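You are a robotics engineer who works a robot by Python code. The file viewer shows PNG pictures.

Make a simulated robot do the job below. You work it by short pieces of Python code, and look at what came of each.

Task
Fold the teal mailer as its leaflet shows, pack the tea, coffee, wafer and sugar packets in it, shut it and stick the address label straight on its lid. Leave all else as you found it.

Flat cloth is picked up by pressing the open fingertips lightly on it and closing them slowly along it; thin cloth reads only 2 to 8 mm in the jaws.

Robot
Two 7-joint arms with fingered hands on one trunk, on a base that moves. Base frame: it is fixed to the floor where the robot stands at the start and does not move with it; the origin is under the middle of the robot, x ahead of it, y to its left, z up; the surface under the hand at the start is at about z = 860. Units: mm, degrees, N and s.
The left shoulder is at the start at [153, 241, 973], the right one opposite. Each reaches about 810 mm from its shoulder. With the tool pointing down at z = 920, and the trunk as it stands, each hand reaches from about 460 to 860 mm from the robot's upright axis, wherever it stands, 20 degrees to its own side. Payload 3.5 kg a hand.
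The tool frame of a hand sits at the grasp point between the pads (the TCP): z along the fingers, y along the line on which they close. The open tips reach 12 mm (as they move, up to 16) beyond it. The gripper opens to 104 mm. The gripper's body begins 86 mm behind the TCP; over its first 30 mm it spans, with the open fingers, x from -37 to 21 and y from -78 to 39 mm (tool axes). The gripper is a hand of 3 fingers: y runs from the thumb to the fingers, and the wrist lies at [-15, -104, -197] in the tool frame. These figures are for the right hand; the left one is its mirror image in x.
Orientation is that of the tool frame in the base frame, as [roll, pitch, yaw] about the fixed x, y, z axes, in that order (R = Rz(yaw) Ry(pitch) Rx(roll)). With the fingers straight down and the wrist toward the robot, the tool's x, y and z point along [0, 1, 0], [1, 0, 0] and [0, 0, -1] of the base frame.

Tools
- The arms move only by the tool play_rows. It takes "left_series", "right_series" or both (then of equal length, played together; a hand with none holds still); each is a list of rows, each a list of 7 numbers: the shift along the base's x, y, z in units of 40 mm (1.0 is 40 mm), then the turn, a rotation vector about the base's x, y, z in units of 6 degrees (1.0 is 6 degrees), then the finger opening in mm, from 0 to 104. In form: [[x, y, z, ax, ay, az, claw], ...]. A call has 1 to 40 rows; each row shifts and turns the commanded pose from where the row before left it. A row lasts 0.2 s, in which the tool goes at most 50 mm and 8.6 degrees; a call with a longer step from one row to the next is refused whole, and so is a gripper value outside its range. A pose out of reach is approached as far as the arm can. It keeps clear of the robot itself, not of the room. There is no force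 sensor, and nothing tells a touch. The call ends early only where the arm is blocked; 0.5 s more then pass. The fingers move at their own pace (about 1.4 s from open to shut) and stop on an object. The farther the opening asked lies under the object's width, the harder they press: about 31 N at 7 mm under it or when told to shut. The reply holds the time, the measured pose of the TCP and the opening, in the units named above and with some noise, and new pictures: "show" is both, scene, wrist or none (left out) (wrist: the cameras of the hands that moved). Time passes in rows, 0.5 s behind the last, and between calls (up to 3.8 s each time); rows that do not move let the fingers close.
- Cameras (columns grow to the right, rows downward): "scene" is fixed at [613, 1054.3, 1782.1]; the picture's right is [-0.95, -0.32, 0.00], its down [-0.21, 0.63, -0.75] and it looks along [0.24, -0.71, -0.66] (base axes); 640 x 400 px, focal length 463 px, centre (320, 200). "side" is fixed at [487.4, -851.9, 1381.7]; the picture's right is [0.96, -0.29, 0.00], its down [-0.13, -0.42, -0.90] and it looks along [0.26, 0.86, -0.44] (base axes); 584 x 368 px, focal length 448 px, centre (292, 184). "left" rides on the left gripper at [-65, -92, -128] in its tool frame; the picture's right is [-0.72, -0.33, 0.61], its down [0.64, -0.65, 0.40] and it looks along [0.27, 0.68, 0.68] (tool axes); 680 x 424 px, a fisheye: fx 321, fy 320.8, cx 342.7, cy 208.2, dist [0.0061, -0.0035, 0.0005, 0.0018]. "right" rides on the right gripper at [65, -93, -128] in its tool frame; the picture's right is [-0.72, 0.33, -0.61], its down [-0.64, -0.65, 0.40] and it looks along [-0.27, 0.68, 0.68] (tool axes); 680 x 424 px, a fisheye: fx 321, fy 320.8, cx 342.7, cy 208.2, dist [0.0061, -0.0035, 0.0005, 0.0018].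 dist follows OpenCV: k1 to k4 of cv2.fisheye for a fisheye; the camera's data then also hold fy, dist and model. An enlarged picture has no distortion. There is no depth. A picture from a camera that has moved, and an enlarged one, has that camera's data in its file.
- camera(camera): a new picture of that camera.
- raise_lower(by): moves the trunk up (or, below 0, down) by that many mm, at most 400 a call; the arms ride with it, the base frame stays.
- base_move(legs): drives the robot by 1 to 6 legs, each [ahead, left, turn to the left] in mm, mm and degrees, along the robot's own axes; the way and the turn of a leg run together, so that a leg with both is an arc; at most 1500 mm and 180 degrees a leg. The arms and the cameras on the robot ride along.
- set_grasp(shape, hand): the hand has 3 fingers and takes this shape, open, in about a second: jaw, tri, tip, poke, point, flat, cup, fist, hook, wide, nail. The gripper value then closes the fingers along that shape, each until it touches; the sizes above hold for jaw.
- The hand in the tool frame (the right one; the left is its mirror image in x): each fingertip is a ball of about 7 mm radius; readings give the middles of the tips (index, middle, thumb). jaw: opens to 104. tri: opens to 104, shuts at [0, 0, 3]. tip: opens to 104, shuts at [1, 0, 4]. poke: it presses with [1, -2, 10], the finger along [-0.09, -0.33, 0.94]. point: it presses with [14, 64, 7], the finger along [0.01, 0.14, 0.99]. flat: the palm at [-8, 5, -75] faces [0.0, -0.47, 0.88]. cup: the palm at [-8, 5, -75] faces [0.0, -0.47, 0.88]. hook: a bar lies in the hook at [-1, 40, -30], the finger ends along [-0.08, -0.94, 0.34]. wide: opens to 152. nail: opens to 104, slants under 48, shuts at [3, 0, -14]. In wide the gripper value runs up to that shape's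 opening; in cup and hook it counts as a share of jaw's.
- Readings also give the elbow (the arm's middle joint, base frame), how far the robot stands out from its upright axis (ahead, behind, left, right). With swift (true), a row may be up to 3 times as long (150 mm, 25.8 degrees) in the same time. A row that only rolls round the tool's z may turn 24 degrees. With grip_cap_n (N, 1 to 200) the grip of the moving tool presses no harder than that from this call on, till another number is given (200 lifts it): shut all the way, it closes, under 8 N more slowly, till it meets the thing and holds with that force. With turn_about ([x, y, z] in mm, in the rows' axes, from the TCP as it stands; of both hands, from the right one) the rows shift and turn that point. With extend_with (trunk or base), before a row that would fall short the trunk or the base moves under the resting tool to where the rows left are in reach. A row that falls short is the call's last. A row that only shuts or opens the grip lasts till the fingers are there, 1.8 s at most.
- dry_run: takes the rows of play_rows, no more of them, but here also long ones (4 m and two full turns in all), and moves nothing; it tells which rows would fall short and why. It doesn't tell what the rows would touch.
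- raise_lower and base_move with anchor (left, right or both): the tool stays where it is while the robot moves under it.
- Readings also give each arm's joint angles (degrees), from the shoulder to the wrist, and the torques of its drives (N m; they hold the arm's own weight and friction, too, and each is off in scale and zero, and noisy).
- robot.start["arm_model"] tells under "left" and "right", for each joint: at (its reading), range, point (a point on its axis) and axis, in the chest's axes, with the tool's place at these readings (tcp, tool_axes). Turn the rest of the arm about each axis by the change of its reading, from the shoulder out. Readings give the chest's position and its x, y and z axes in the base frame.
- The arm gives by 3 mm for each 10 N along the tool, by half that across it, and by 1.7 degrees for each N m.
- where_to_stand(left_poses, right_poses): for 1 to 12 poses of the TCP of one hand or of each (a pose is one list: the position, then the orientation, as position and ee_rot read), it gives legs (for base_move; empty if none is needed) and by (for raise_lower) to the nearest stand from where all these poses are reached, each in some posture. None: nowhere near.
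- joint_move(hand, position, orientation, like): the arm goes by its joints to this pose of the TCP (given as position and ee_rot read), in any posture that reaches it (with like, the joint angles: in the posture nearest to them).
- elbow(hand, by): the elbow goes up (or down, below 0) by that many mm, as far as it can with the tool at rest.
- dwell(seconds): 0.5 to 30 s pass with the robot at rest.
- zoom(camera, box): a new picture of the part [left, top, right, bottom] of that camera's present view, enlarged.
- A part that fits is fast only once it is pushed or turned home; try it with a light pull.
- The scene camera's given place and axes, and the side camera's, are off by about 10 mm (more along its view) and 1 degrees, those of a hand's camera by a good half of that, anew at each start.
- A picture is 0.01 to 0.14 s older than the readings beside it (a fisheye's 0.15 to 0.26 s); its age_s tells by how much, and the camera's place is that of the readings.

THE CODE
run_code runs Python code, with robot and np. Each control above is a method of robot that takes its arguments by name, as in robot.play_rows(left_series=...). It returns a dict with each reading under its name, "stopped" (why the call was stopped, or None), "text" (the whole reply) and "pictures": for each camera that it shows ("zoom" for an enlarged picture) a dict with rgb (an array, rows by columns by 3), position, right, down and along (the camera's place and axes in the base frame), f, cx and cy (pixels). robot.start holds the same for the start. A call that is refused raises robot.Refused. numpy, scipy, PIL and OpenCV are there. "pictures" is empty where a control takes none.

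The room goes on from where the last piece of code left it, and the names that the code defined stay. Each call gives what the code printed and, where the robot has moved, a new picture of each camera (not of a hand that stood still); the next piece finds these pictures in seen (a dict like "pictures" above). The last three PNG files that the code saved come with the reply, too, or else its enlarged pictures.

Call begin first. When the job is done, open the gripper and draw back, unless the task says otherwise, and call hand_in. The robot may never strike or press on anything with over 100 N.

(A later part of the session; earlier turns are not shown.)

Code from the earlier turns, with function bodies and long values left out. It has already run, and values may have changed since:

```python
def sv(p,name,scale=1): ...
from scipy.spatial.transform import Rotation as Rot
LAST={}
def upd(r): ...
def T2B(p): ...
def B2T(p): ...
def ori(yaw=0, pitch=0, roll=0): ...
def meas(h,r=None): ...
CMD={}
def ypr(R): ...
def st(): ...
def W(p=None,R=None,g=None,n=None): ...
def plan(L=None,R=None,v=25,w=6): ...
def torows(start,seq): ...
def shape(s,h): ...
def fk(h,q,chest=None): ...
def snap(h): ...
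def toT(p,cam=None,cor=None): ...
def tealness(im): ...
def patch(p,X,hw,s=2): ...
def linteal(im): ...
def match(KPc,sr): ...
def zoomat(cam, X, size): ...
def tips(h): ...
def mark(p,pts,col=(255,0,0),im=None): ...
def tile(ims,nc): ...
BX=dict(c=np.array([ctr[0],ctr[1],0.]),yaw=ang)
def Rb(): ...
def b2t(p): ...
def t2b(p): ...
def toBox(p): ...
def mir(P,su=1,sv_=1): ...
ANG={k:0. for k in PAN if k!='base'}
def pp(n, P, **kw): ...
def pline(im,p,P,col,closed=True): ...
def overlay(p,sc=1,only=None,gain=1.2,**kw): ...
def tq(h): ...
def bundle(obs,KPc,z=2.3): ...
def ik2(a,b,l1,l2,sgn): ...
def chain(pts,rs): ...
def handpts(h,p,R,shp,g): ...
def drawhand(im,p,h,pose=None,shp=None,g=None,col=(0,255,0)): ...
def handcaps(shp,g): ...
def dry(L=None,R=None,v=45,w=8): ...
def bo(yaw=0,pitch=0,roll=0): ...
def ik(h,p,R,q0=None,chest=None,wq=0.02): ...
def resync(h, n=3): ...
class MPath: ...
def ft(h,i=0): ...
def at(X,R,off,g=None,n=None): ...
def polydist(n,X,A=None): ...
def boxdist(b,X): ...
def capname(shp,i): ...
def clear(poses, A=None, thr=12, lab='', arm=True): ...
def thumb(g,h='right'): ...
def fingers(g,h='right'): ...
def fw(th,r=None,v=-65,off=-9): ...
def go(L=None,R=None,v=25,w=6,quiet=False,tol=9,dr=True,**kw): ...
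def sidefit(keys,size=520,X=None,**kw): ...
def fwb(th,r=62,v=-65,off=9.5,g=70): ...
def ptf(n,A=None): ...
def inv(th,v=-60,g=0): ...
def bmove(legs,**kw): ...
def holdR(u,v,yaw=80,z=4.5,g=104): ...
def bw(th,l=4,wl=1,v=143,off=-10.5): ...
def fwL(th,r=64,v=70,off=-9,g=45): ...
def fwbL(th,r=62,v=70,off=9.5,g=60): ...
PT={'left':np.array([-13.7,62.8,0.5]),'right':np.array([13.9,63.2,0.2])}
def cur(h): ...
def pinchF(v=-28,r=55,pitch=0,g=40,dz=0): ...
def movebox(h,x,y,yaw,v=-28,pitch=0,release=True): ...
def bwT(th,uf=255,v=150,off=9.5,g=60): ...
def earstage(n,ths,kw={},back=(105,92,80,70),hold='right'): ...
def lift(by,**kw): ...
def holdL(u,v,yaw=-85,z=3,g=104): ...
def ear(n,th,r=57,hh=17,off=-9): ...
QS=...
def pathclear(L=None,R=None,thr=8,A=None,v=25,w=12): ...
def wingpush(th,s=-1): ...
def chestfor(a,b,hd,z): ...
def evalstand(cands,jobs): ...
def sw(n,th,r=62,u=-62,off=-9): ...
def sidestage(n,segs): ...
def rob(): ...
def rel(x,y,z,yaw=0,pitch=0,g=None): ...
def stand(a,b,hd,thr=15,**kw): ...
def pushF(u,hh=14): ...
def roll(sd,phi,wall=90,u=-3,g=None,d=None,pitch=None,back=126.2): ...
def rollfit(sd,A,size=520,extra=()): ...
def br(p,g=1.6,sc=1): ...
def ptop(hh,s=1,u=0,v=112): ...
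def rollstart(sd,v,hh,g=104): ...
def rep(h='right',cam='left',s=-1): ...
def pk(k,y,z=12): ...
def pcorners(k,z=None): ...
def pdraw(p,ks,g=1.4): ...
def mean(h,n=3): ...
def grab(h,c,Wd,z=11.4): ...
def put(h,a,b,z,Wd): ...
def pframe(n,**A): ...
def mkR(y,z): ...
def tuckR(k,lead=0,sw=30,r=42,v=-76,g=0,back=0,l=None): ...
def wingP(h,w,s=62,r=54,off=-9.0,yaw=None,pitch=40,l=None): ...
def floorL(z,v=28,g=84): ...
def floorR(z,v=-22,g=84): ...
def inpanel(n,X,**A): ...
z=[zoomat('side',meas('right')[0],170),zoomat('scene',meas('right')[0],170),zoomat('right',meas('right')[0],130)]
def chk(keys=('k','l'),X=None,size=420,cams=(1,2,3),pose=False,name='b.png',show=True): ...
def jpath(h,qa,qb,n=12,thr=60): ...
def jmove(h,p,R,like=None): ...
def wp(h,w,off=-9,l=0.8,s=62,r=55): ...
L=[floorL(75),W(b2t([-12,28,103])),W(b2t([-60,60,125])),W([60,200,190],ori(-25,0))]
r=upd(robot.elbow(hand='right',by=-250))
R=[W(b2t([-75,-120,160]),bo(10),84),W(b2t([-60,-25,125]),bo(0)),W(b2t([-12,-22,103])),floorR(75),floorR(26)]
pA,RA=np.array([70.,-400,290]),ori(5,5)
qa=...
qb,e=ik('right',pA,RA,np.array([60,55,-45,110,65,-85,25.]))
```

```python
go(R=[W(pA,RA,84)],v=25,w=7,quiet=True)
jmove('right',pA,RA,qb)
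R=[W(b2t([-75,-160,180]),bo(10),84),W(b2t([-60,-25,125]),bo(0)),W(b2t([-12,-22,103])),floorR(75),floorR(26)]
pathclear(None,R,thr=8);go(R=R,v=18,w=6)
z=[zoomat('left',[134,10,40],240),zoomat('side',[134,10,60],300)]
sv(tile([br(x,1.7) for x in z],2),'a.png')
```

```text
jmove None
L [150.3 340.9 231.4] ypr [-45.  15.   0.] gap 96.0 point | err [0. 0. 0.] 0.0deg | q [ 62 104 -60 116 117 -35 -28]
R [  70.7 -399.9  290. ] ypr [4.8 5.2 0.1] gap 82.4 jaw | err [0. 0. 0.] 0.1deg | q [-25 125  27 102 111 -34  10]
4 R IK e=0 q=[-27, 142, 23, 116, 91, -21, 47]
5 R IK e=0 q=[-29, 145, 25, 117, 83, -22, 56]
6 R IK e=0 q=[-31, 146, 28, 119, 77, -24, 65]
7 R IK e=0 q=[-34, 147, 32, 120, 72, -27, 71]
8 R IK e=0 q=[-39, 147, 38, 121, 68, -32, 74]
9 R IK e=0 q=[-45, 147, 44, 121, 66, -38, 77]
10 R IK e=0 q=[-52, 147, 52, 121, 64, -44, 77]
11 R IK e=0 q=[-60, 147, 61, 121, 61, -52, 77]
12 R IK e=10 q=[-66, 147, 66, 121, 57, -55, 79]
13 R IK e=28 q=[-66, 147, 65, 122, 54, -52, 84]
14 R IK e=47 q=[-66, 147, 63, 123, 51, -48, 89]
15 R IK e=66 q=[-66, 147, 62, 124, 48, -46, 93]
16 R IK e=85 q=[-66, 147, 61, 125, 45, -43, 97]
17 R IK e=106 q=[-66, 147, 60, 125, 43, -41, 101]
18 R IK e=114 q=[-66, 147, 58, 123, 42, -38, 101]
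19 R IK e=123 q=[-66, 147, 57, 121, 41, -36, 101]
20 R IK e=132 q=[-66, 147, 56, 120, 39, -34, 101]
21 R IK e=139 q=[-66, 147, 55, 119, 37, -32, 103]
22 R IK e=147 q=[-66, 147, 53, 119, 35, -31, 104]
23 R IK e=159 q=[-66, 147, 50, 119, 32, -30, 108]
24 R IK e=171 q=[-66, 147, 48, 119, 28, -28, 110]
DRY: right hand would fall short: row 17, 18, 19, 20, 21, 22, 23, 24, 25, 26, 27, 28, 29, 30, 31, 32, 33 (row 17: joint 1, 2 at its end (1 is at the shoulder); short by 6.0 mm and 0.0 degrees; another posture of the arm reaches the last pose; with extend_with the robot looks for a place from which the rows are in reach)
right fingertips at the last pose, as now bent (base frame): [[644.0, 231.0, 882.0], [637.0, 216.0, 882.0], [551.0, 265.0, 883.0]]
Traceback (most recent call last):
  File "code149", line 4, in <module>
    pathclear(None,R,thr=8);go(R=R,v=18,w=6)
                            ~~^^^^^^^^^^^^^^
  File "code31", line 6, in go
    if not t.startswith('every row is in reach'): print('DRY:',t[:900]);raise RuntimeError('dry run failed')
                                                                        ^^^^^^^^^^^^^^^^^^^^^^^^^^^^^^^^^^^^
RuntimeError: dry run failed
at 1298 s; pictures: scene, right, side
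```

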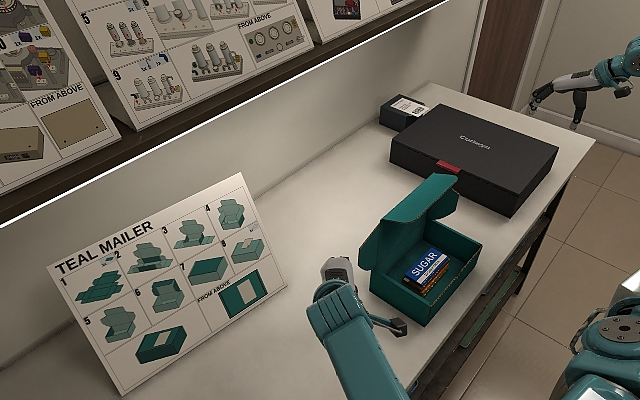

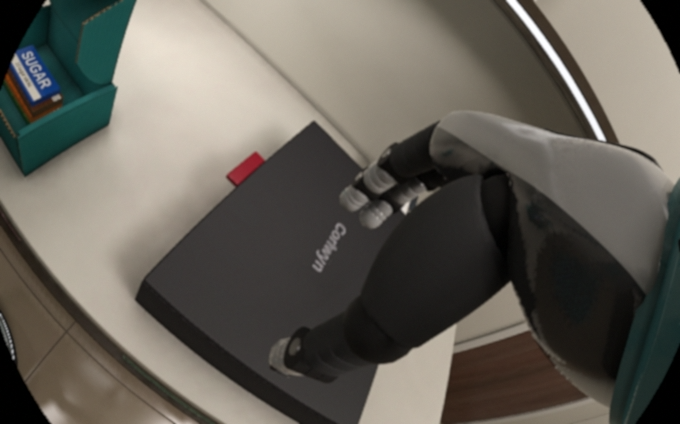

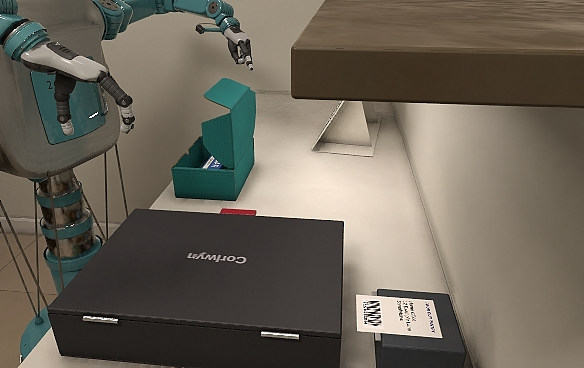

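```python
stand(-660,60,-15)
w=rel(500,-30,170,15,0)
qb,e=ik('right',w['p'],w['R'],np.array([58,15,-60,100,25,-90,60.]));print(w['p'],qb.round(),e)
jpath('right',np.array(LAST['right_joint angles'],float),qb,n=8)
try: jmove('right',w['p'],w['R'],qb)
except robot.Refused as ex: print('REF',ex)
```

```text
base None [-659.3   57.4] -15.2 chest [-626.6   51.6  384.8]
[-184.6 -102.7  170. ] [ 65.  18. -57. 108.  34. -97.  51.] 0.002434811077712431
[-225. -396.  291.] 
[-292. -486.  260.] 
[-338. -511.  196.] 
[-342. -479.  128.] 
[-310. -406.   83.] 
[-259. -310.   77.] 
[-212. -205.  109.] 
[-185. -103.  170.] 
jmove None
L [-143.1  342.4  230.9] ypr [-45.1  15.1   0. ] gap 96.0 point | err [ 1.6 -1.  -0.1] 0.0deg | q [ 62 104 -60 116 117 -35 -28]
R [-184.1 -103.6  170.2] ypr [-0.1 -0.2  0.1] gap 82.4 jaw | err [-0.  -0.1 -0. ] 0.0deg | q [ 65  18 -57 108  35 -97  51]
at 1305 s; pictures: scene, right, left, side
```

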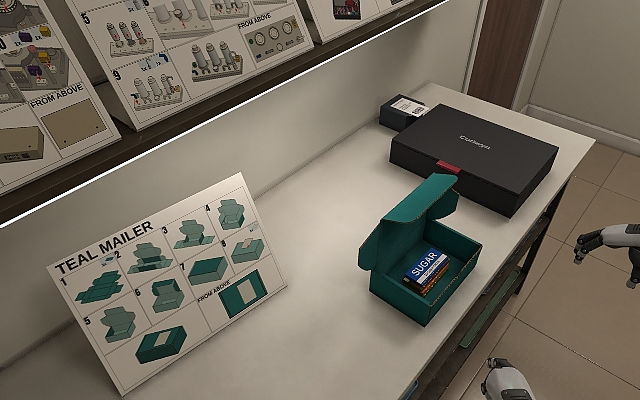

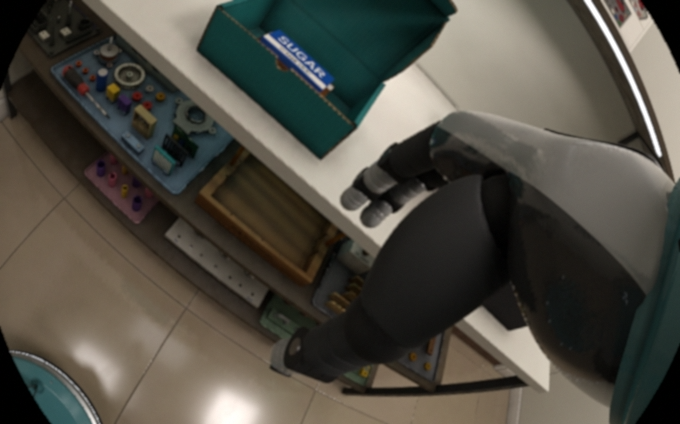

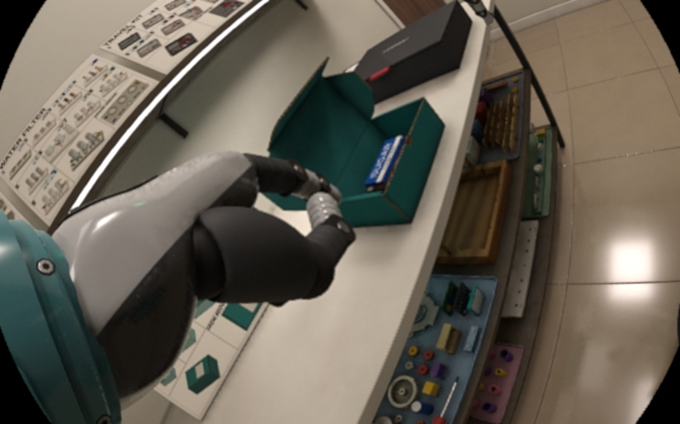

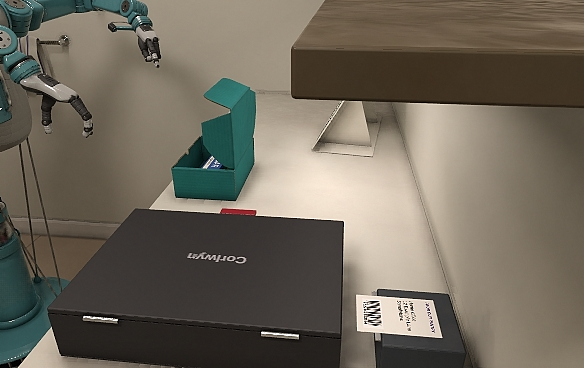

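```python
r=upd(robot.elbow(hand='left',by=-130));print(r['stopped'],LAST['left_joint angles'])
go(R=[rel(430,20,140,15,0,84)],v=25,quiet=True)
stand(-367,55,-15)
resync('left',2);resync('right',2);st()
R=[W(b2t([-60,-25,125]),bo(0),84),W(b2t([-12,-22,103])),floorR(75),floorR(26)]
pathclear(None,R,thr=8);go(R=R,v=18,w=6)
z=[zoomat('left',[134,10,40],240),zoomat('side',[134,10,60],300)]
sv(tile([br(x,1.7) for x in z],2),'a.png')
```

```text
None [75.5, 102.2, -71.2, 116.4, 113.1, -37.9, -25.3]
base None [-371.4   63.8] -14.7 chest [-337.1   53.3  391.7]
L [144.2 347.5 230.9] ypr [-44.8  15.2   0. ] gap 96.0 point | err [0. 0. 0.] 0.0deg | q [ 74 102 -72 116 113 -37 -26]
R [ 49.1 -33.7 139.4] ypr [ 0.2  0.2 -0.3] gap 82.4 jaw | err [0. 0. 0.] 0.0deg | q [  59   12  -66  116   25 -102   61]
L [144.2 347.6 230.9] ypr [-44.8  15.2   0. ] gap 96.0 point | err [-0.   0.1  0. ] 0.0deg | q [ 74 101 -73 116 113 -35 -26]
R [132.    1.6  24.4] ypr [-0.3 -0.2 -0. ] gap 82.4 jaw | err [-0.7  1.4 -1.6] 0.2deg | q [ 55   2 -72  81  17 -76  58]
at 1316 s; pictures: scene, right, left, side, a.png
```

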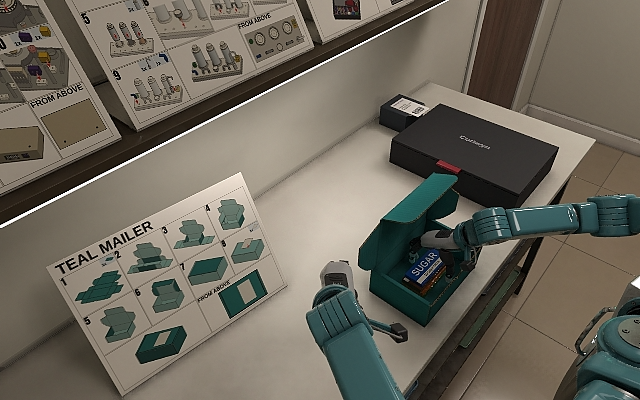

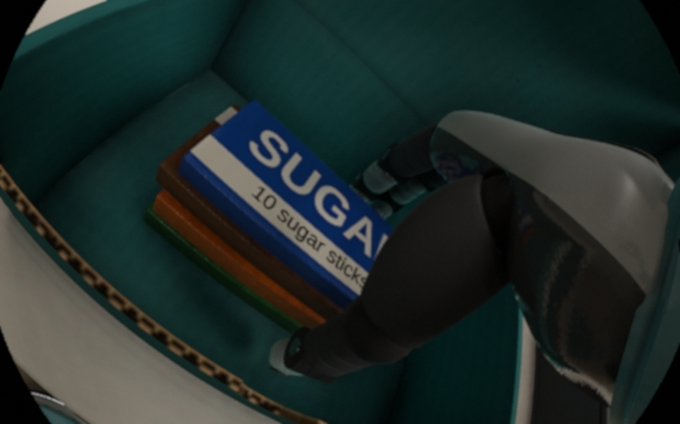

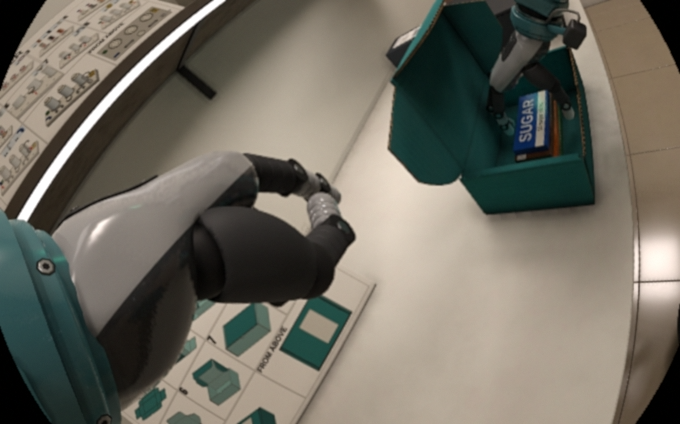

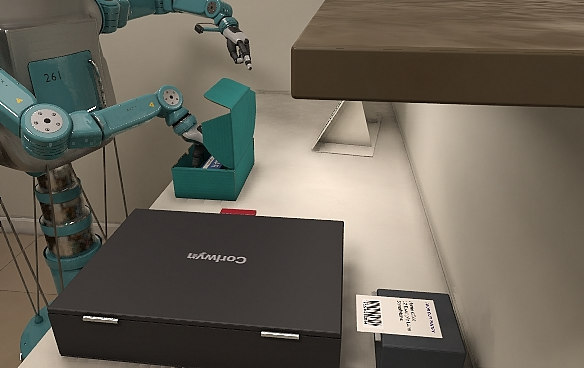

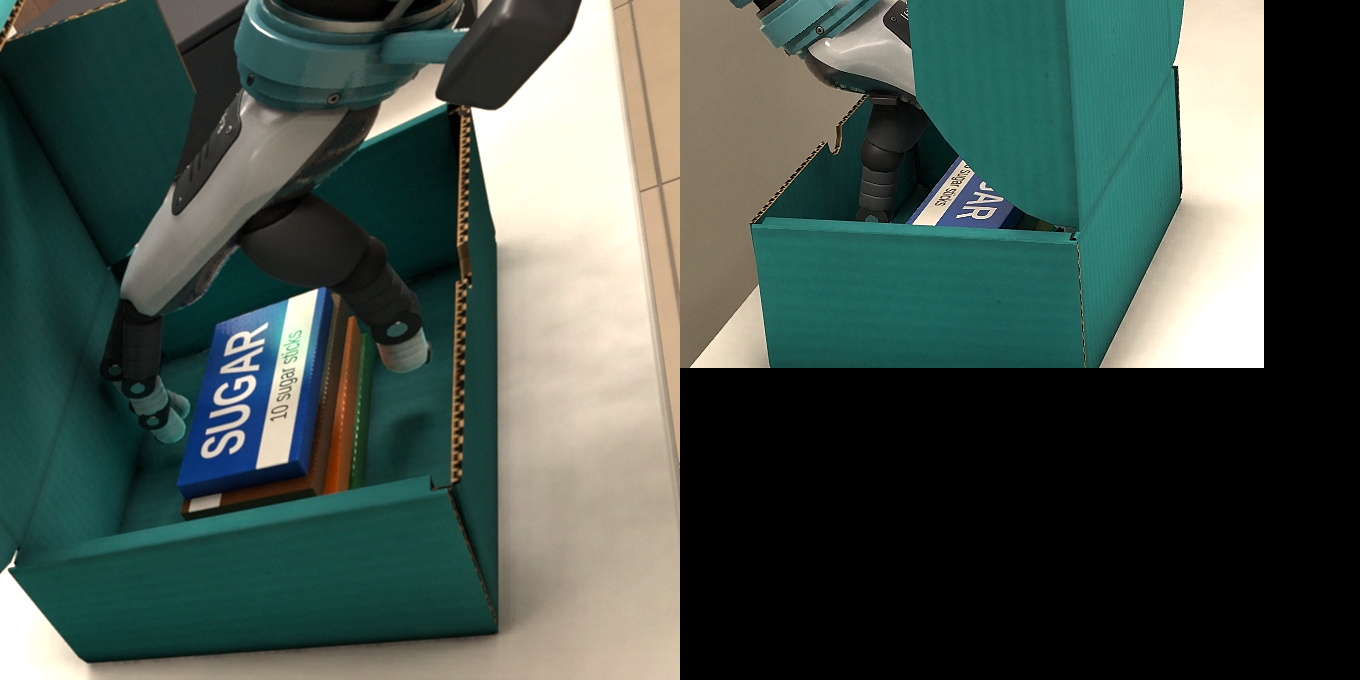

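```python
go(R=[floorR(15),floorR(7)],v=4,tol=16,quiet=True)
x=wp('left',0,off=-24)
L=[W([235,350,190],ori(-70,20)),W(x['p']+[5,50,30],x['R']),x]
pathclear(L,None,thr=20)
go(L=L,v=22,w=7);print(inpanel('wl',tips('left')[0]),B2T(LAST['left_elbow']))
go(L=[wp('left',w) for w in(0,8,16,24,32,40,48)],v=4,w=3)
ANG['wl']=32;ANG['l']=10;ps=chk(('wl','k','l','b'),X=b2t([50,40,160]),cams=(0,2,3))
print(inpanel('wl',tips('left')[0]))
```

```text
8 L-wl:I3=17
9 L-wl:I1=18,I2=14,I3=15
L [250.8 241.7 121.2] ypr [-90.3  22.    0.2] gap 96.0 point | err [0.7 0.9 1.8] 0.2deg | q [ 73  49 -76  44 142 -76 -96]
R [135.5   2.6  15.1] ypr [-0.4  0.7  0. ] gap 84.5 jaw | err [2.8 2.4 8.1] 0.7deg | q [ 54   2 -72  79  15 -73  58]
[[218.3 162.7 -23. ]] [ -2.5 431.6 324. ]
L [182.2 230.6 109.8] ypr [-79.3  28.6   0.1] gap 0.1 point | err [ 1.7  2.3 -1.7] 0.3deg | q [ 52  68 -64  83 148 -48 -90]
R [135.4   3.7  14.2] ypr [-0.3  0.4  0.2] gap 78.2 jaw | err [2.7 3.5 7.2] 0.5deg | q [ 54   2 -72  79  16 -73  58]
fit {'wl': 40.1, 'k': 67.2, 'l': 7.5, 'b': 91.2} med 0.53 [309, 180, 173]
[[217.3 156.5 -11.3]]
at 1326 s; pictures: scene, right, left, side, b.png
```

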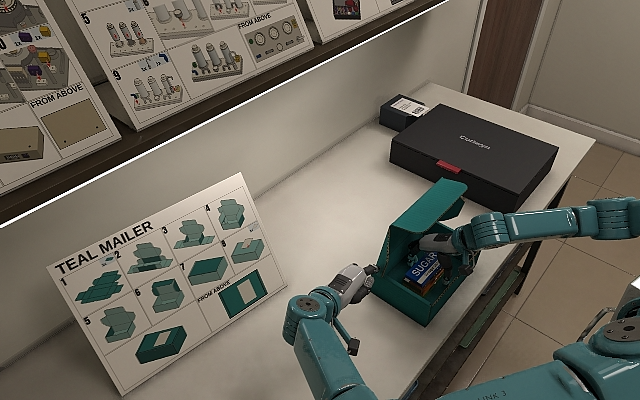

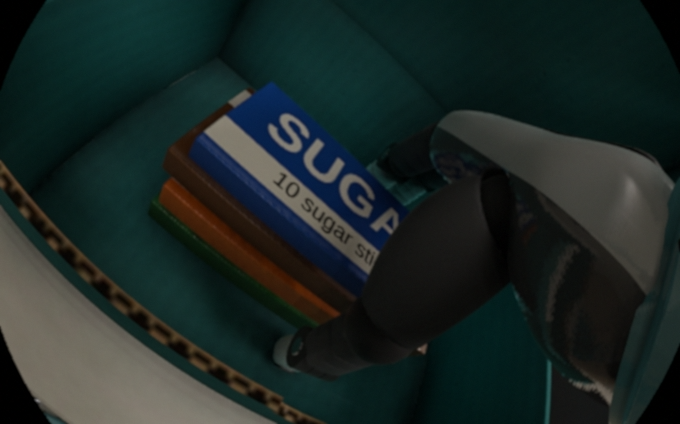

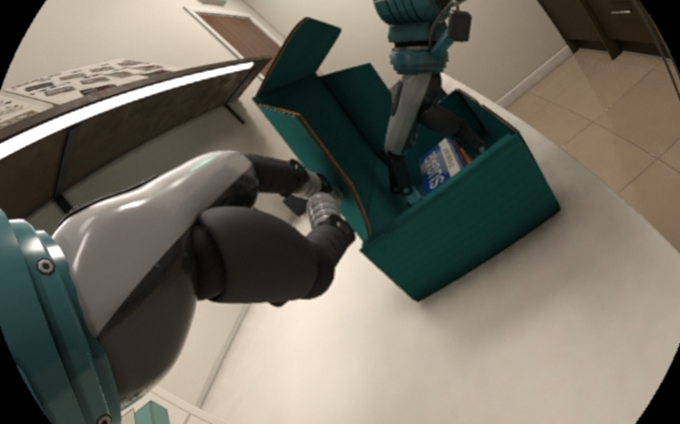

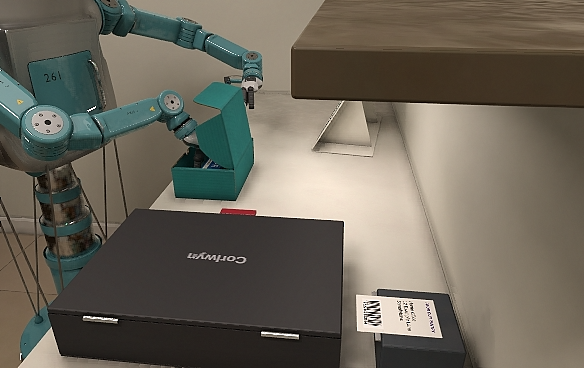

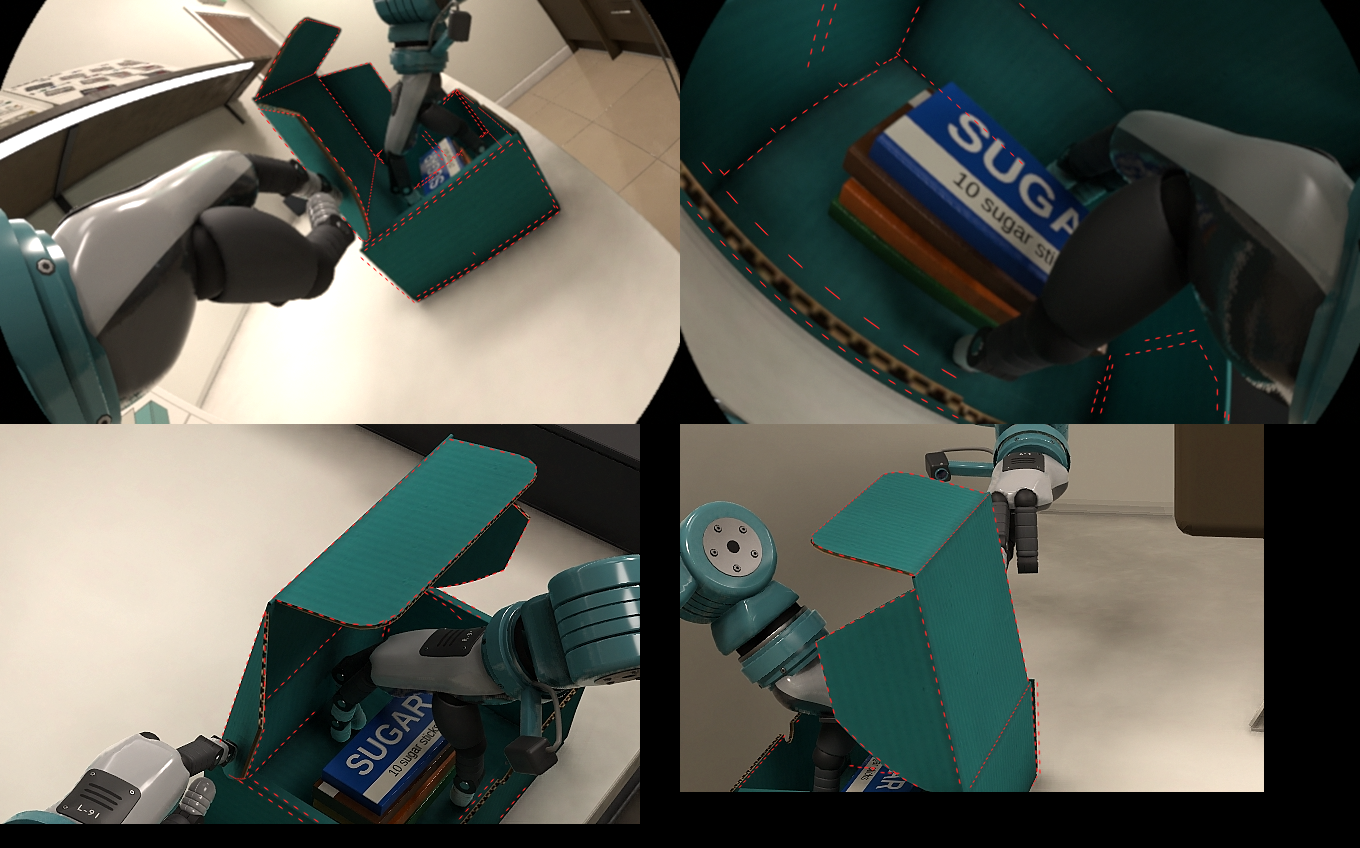

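```python
fit([ps[0],ps[2],ps[3]],keys=('wl','l','b','wr','k'),pose=True)
go(R=[W(CMD['right'][0]-[0,0,2])],v=2,tol=16,quiet=True)
go(L=[wp('left',w,l=np.interp(w,[35,60,90],[8,6,3]),r=54,s=66) for w in(46,54,62,70,78,86,94)],v=4,w=3)
ANG['wl']=92;ANG['l']=4;ps=chk(('wl','l','b'),X=b2t([50,40,160]),cams=(0,2,3),pose=True,show=False)
u=inpanel('wl',tips('left')[0])[0];print(u)
if 145<u[1]<170:
    go(L=[wp('left',w,l=3,r=54,s=66) for w in(100,106,112,118)],v=4,w=3)
    ANG['wl']=114;ps=chk(('wl','l','b'),X=b2t([50,40,160]),cams=(0,2,3),show=False,pose=True)
    print(inpanel('wl',tips('left')[0]))
sv(tile([overlay(p) for p in ps],2),'b.png')
```

```text
fit {'x': 135.2, 'y': 21.8, 'yaw': -0.1, 'wl': 39.3, 'l': 8.7, 'b': 90.0, 'wr': 85.1, 'k': 67.3} med 0.45 [319, 176, 175]
L [152. 189. 107.] ypr [-74.9  32.6  -0. ] gap 95.8 point | err [ 0.   1.2 -2.3] 0.3deg | q [ 37  70 -52  97 146 -35 -88]
R [134.9   3.4  14.2] ypr [-0.3  0.4  0.2] gap 78.2 jaw | err [2.2 3.2 9.2] 0.5deg | q [ 54   2 -72  79  16 -73  58]
fit {'x': 136.1, 'y': 21.2, 'yaw': 0.1, 'wl': 92.9, 'l': 6.6, 'b': 90.2} med 0.65 [324, 159, 177]
[222.3 156.5  -9.8]
L [151.5 165.1 106.5] ypr [-72.1  35.    0. ] gap 0.0 point | err [-1.1  1.8 -0.8] 0.2deg | q [ 33  66 -48  99 143 -30 -85]
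R [136.    3.   14.3] ypr [-0.3  0.4  0.2] gap 78.3 jaw | err [3.3 2.8 9.3] 0.5deg | q [ 54   2 -72  79  16 -73  58]
fit {'x': 134.4, 'y': 22.0, 'yaw': -0.1, 'wl': 116.8, 'l': 2.4, 'b': 89.5} med 0.53 [309, 161, 180]
[[218.5 162.  -10.4]]
at 1332 s; pictures: scene, left, side, b.png
```

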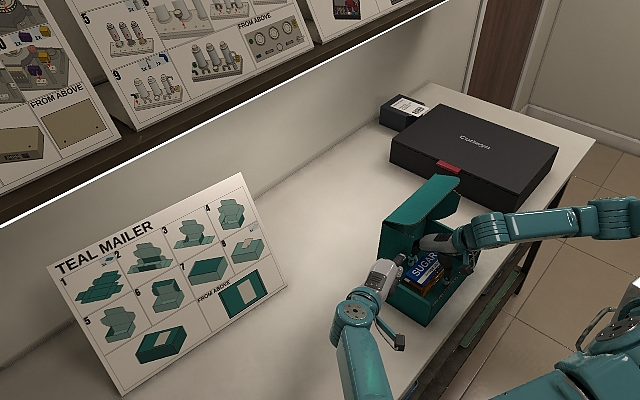

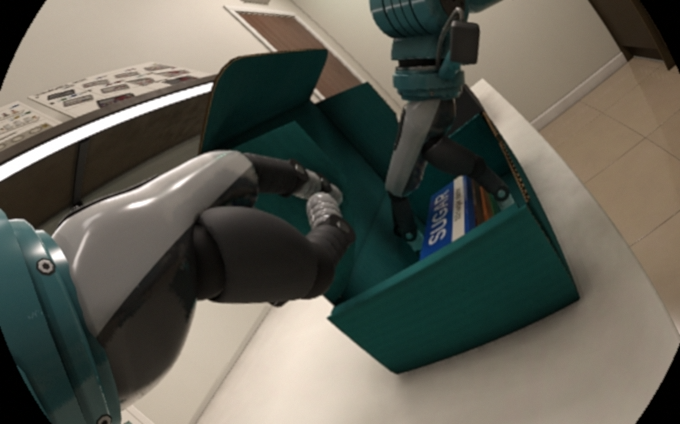

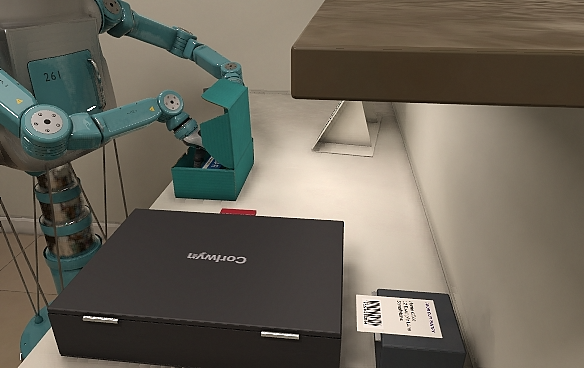

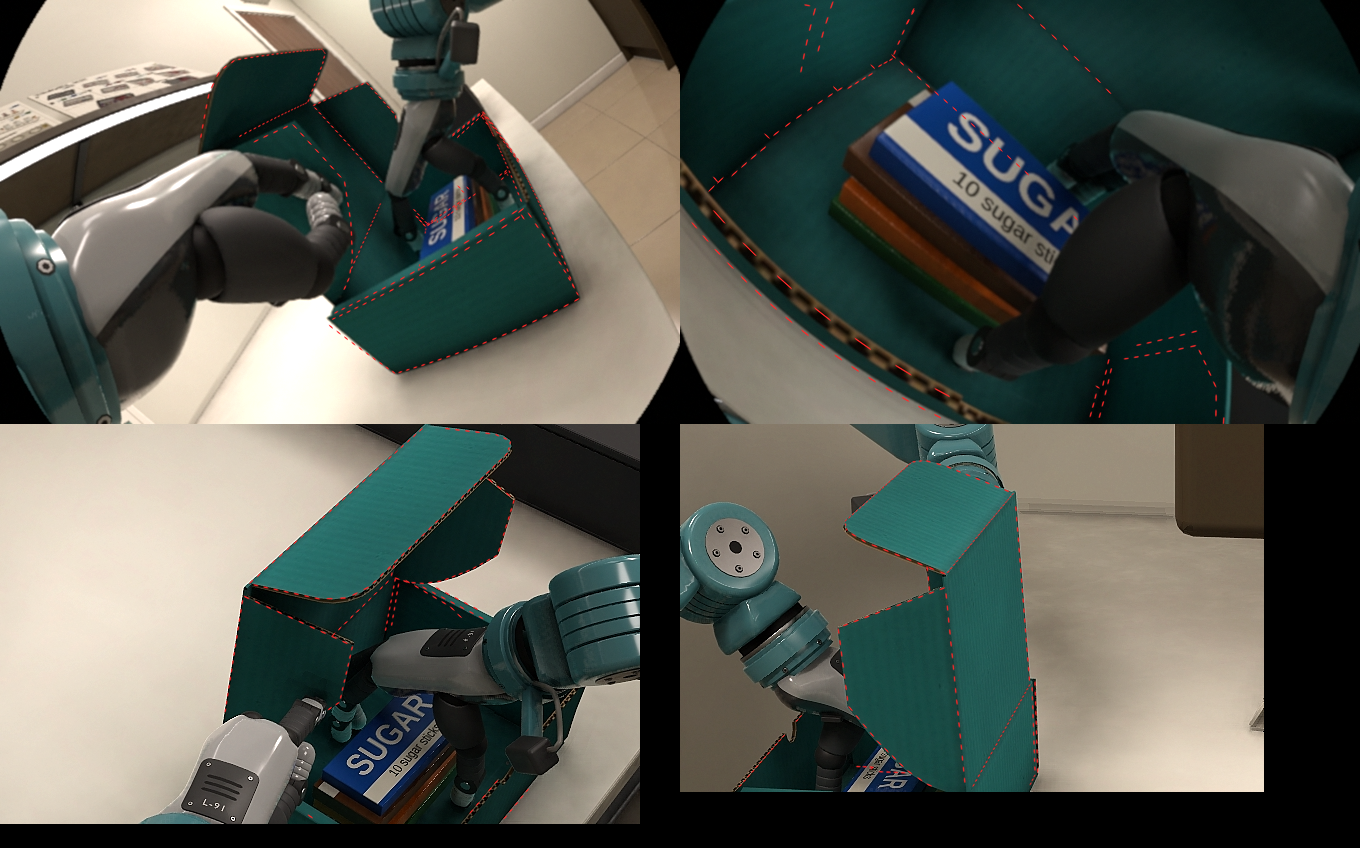

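```python
go(L=[wp('left',w,l=2.5,r=53,s=66) for w in(121,125)],v=3,w=3,quiet=True)
ANG['wl']=123;ps=chk(('wl','l','b'),X=b2t([50,40,160]),cams=(0,2,3),show=False,pose=True)
print(inpanel('wl',tips('left')[0]))
go(L=[wp('left',w,l=2,r=53,s=66) for w in(116,106,96,86,76)],v=6,w=3,quiet=True)
x=wp('left',76,l=2,off=-60);go(L=[x],v=15)
ANG['wl']=86;ps=chk(('wl','wr','l','b','k'),X=b2t([50,40,160]),cams=(0,2,3),pose=True)
```

```text
fit {'x': 134.9, 'y': 22.3, 'yaw': -0.0, 'wl': 122.4, 'l': -0.1, 'b': 89.6} med 0.52 [321, 161, 179]
[[218.5 160.4  -9.8]]
L [170.5 256.  108.1] ypr [-76.6  31.1   0. ] gap 0.0 point | err [-0.7  0.4 -0.6] 0.2deg | q [ 33  69 -42  84 146 -51 -91]
R [135.9   3.   14.3] ypr [-0.3  0.4  0.2] gap 78.3 jaw | err [3.2 2.8 9.3] 0.5deg | q [ 54   2 -72  79  16 -73  58]
fit {'x': 135.6, 'y': 23.3, 'yaw': -0.1, 'wl': 85.5, 'wr': 83.7, 'l': -1.1, 'b': 90.2, 'k': 67.7} med 0.64 [315, 207, 177]
at 1337 s; pictures: scene, left, side, b.png
```

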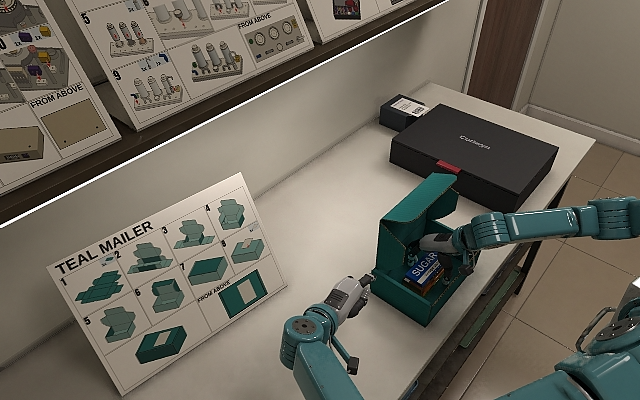

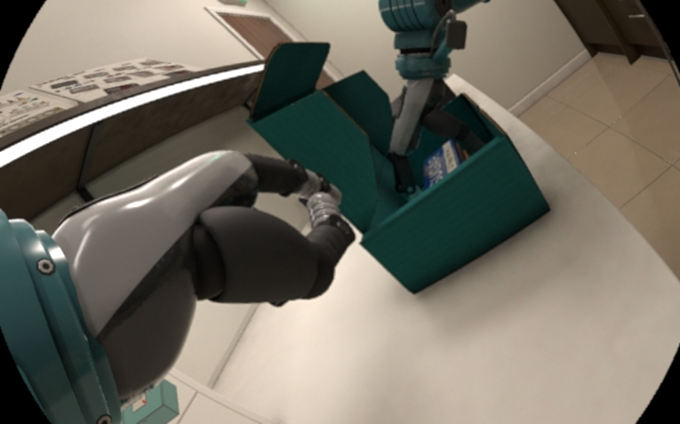

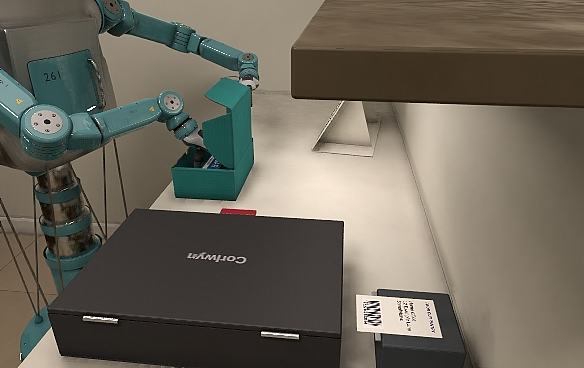

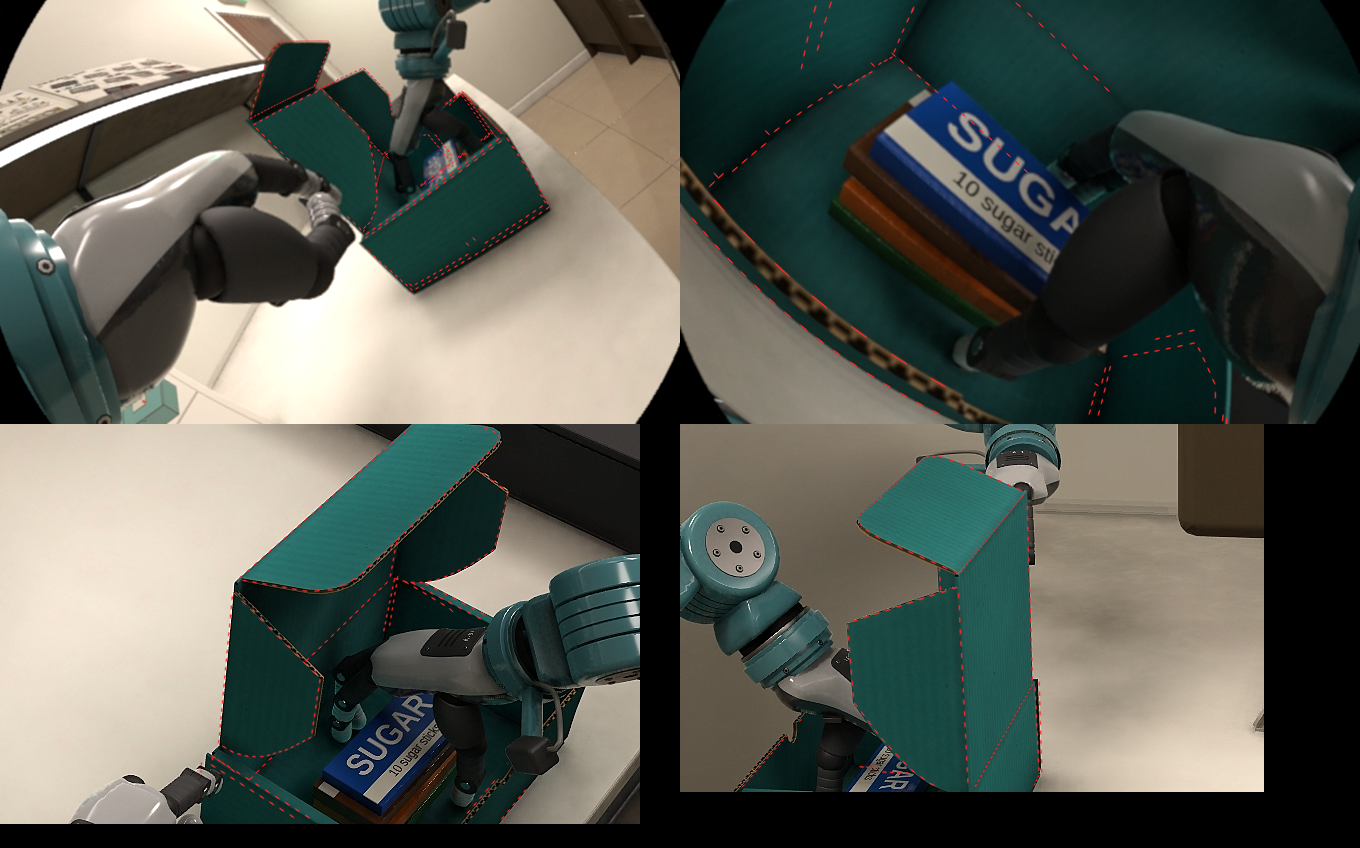

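```python
go(R=[floorR(20)],v=5,tol=16,quiet=True)
R=[floorR(75),W(b2t([-12,-22,103])),W(b2t([-70,-30,125])),W(b2t([-75,-60,200]),bo(5,0))]
pathclear(None,R,thr=8);go(R=R,v=14,w=6,quiet=True)
go(L=[W([130,290,170],ori(-60,15))],v=20,w=6,quiet=True)
stand(-398,22,0,anchor='both')
resync('left',2);resync('right',2);st()
ps=chk(('wr','l','b','k','wl','f'),X=b2t([30,0,150]),size=520,cams=(0,1,2,3),pose=True)
def vgrip(l,k,r=50,s=135,lift=0,v=0,offt=8.5):
    A=dict(l=l,k=k);T=pp('k',[303+r,v,-offt],**A);F=pp('l',[154.5+s,v,-8.5-lift],**A)
    d=F-T;D=np.linalg.norm(d);G=np.arange(0,104.1,.5);g=G[np.argmin([abs(fingers(x)[1]-thumb(x)[1]-D) for x in G])]
    dl=fingers(g)-thumb(g);pt=np.degrees(np.arctan2(d[2],np.hypot(d[0],d[1]))+np.arctan2(dl[2],dl[1]))
    w=at(T,bo(0,pt),thumb(g),g);w['pt']=pt;return w
def lidL(l,s=55,v=68,off=-8.5,yaw=-80,pitch=15): return at(pp('l',[154.5+s,v,off],l=l),bo(yaw,pitch),PT['left'])
QS.clear()
for l,k,r,s,lf in[(0,70,50,135,8),(4,88,50,135,0),(20,88,50,135,0),(40,88,50,135,0),(42,95,53,135,10),(55,108,56,135,12),(61,108,55,135,12),(67,108,46,135,12)]:
    w=vgrip(l,k,r,s,lf);P={'right':(w['p'],w['R'],'jaw',w['g'])}
    if l>=40: x=lidL(l);P['left']=(x['p'],x['R'],'point',0)
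    clear(P,dict(l=l,k=k),thr=6,lab=f"{l} {k} g{w['g']} pt{w['pt']:.0f} tip{t2b(pp('k',[375.5,0,-1.5],l=l,k=k)).round(1)}");print('   ',QS['right'].round())
```

```text
base None [-400.6   19.4] 0.2 chest [-367.9   21.6  405.3]
L [129.3 296.3 168. ] ypr [-59.3  14.7  -0.2] gap 0.0 point | err [-0.  0.  0.] 0.0deg | q [ 57  60 -50  89 107 -56 -47]
R [ 62.1 -31.8 201. ] ypr [ 5.1 -0.   0. ] gap 81.8 jaw | err [0. 0. 0.] 0.0deg | q [  67   22  -62  119   36 -106   67]
fit {'x': 135.2, 'y': 22.4, 'yaw': 0.0, 'wr': 84.8, 'l': -0.5, 'b': 89.8, 'k': 67.2, 'wl': 86.0, 'f': 89.7} med 0.63 [421, 279, 331, 298]
0 70 g57.5 pt-31 tip[  7.9   0.  254.6] R IK e=14 q=[97, -17, -50, 11, 48, -90, 27] | R-k:T3=-1
    [ 97. -17. -50.  11.  48. -90.  27.]
4 88 g48.0 pt-17 tip[ -7.3   0.  226.9] R-l:I3=-0,M3=-0 | R-k:T3=-1
    [ 83.  -3. -53.  57.  42. -99.  45.]
20 88 g48.0 pt-1 tip[-44.6   0.  198.3] R-l:I3=-0,M3=-0 | R-k:T3=-1
    [  72.    6.  -58.   91.   30. -102.   60.]
40 88 g48.0 pt19 tip[-77.8   0.  150. ] R-l:I3=-0,M3=-0 | R-k:T3=-1 | L-l:I2=3,I3=-3,T3=3 | L-wl:T3=3
    [  63.   13.  -72.  113.    6. -101.   73.]
42 95 g59.5 pt30 tip[-74.2   0.  138.1] R-k:T3=-1 | L-l:I2=3,I3=-3,T3=3 | L-wl:T3=3
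    [ 61.  15. -79. 115.  -8. -99.  78.]
55 108 g62.0 pt53 tip[-68.5  -0.   96. ] R-k:T3=-1 | L-l:I2=5,I3=-4
    [ 56.  15. -98. 110. -41. -98.  93.]
61 108 g61.0 pt59 tip[-69.3   0.   80.8] R-k:T3=-1 | L-l:I2=5,I3=-4
    [  54.   14. -102.  105.  -49.  -99.   97.]
67 108 g52.5 pt62 tip[-68.6   0.   65.6] R-k:T3=-1 | L-l:I2=6,I3=-4
    [  53.   14. -104.  102.  -53. -100.  100.]
at 1350 s; pictures: scene, right, left, side, b.png
```

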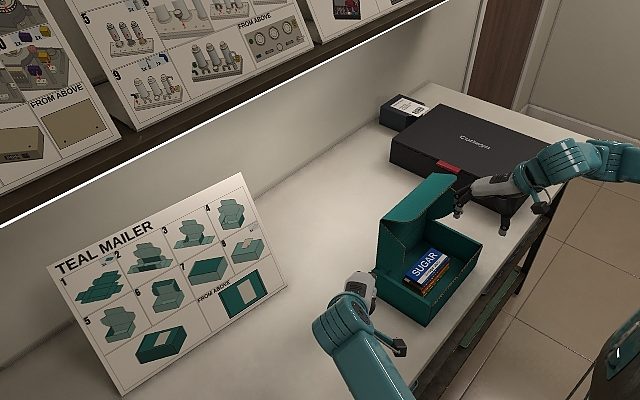

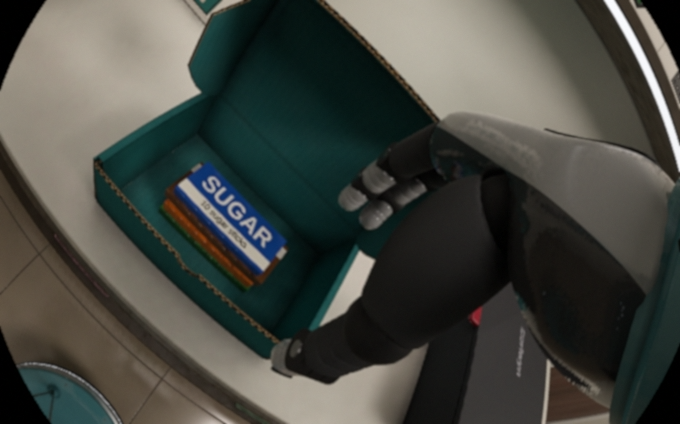

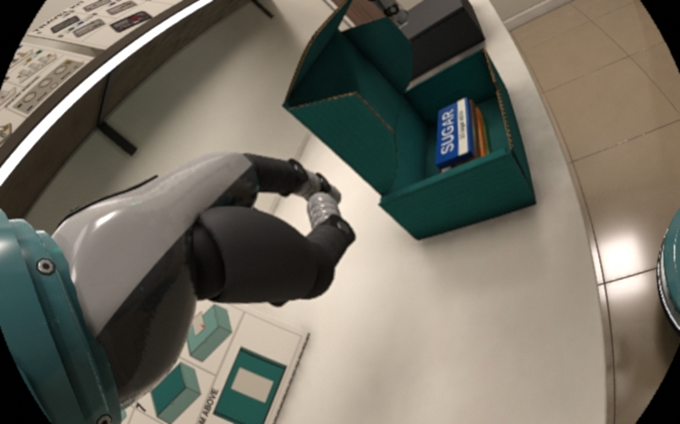

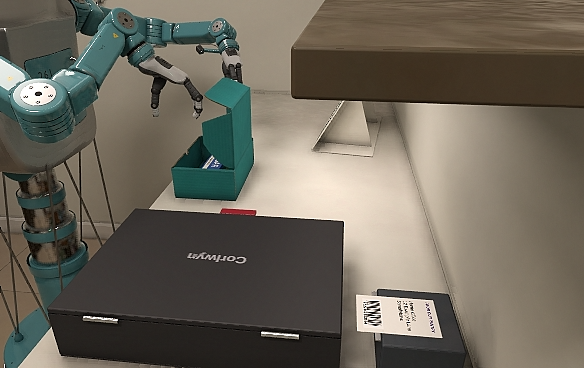

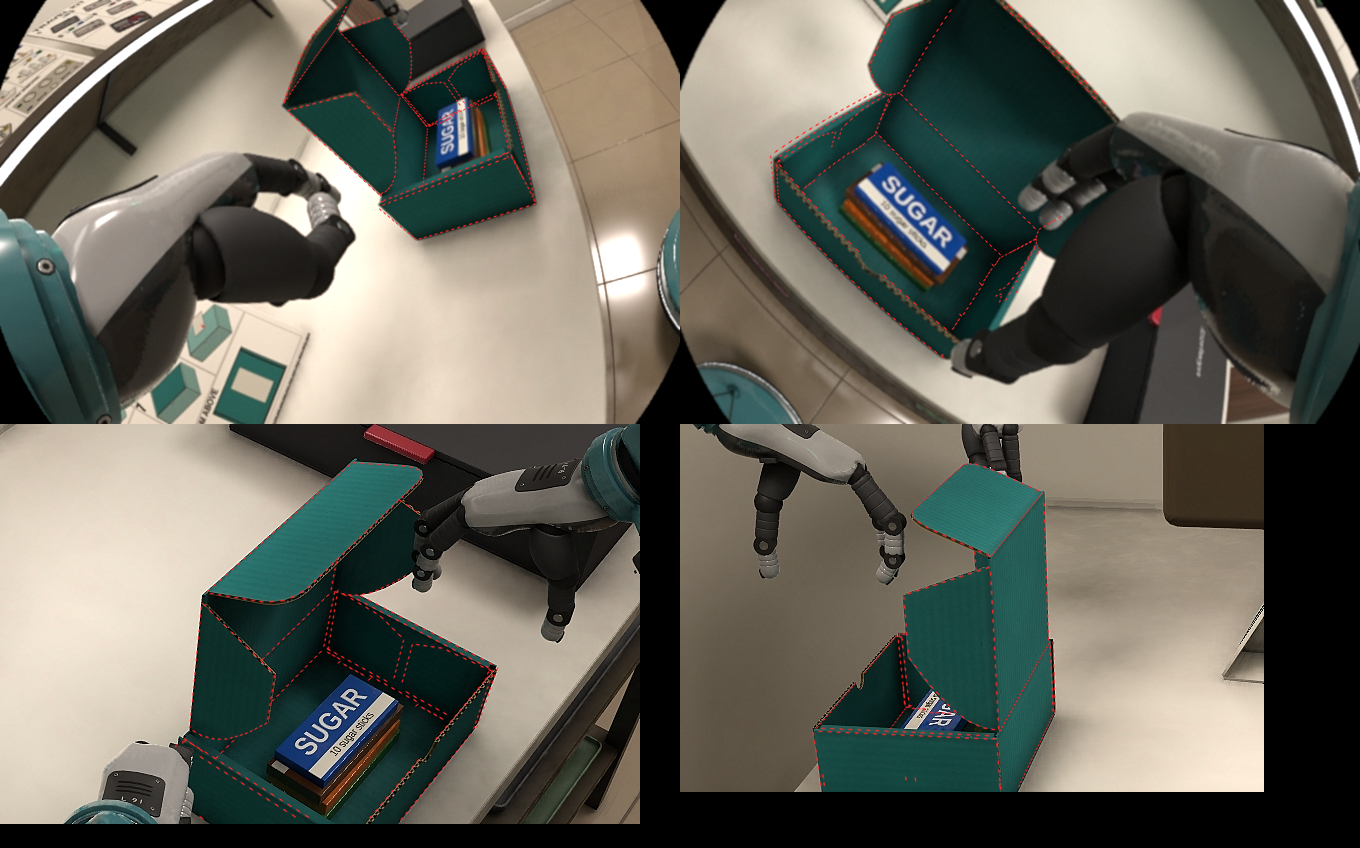

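```python
w0=vgrip(3,86);up=lambda w,d,g=None:W(w['p']+d,w['R'],w['g'] if g is None else g)
R=[W(b2t([-60,-30,300]),bo(0,0),60),W(b2t([30,0,305]),bo(0,-8)),up(w0,[8,0,45]),up(w0,[8,0,20])]
pathclear(None,R,thr=6);go(R=R,v=20,w=6)
go(R=[up(w0,[5,0,6]),w0,vgrip(8,88),vgrip(12,88),vgrip(16,88),vgrip(20,88)],v=4,w=3)
ANG['l']=20;ANG['k']=88;ps=chk(('wr','l','b','k','wl'),X=b2t([10,0,150]),size=420,cams=(0,2,3),pose=True)
print(inpanel('k',tips('right')[2]),inpanel('l',tips('right')[:2]))
```

```text
1 R IK e=0 q=[72, 18, -59, 115, 39, -111, 68]
2 R IK e=0 q=[75, 16, -58, 114, 40, -113, 68]
3 R IK e=0 q=[78, 14, -57, 111, 42, -115, 69]
4 R IK e=0 q=[83, 13, -58, 109, 46, -115, 71]
5 R IK e=0 q=[84, 11, -58, 101, 46, -112, 68]
11 R-l:I3=2,M3=2 | R-k:I3=2,M3=2,T3=-3
L [129.4 296.  167.7] ypr [-59.3  14.7  -0.2] gap 0.0 point | err [ 0.1 -0.2 -0.3] 0.0deg | q [ 57  60 -50  89 107 -56 -47]
R [192.6  23.8 250.3] ypr [  0.1 -19.7   0. ] gap 46.9 jaw | err [0.3 1.3 0.9] 0.1deg | q [ 99  -3 -81  44  74 -87  46]
L [128.9 296.4 168.7] ypr [-59.3  14.7  -0.2] gap 0.0 point | err [-0.4  0.2  0.7] 0.0deg | q [ 57  60 -50  89 107 -56 -47]
R [140.  23. 216.] ypr [-0.  -0.9  0.3] gap 48.3 jaw | err [-1.7  0.6  1.8] 0.3deg | q [ 96  13 -89  91  56 -84  80]
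fit {'x': 135.0, 'y': 22.6, 'yaw': 0.1, 'wr': 81.9, 'l': 18.4, 'b': 90.6, 'k': 86.5, 'wl': 83.8} med 0.55 [406, 217, 208]
[[355.7   0.6  -7.8]] [[291.4   6.2  -6.4]
 [291.6 -10.7  -5.9]]
at 1357 s; pictures: scene, right, side, b.png
```

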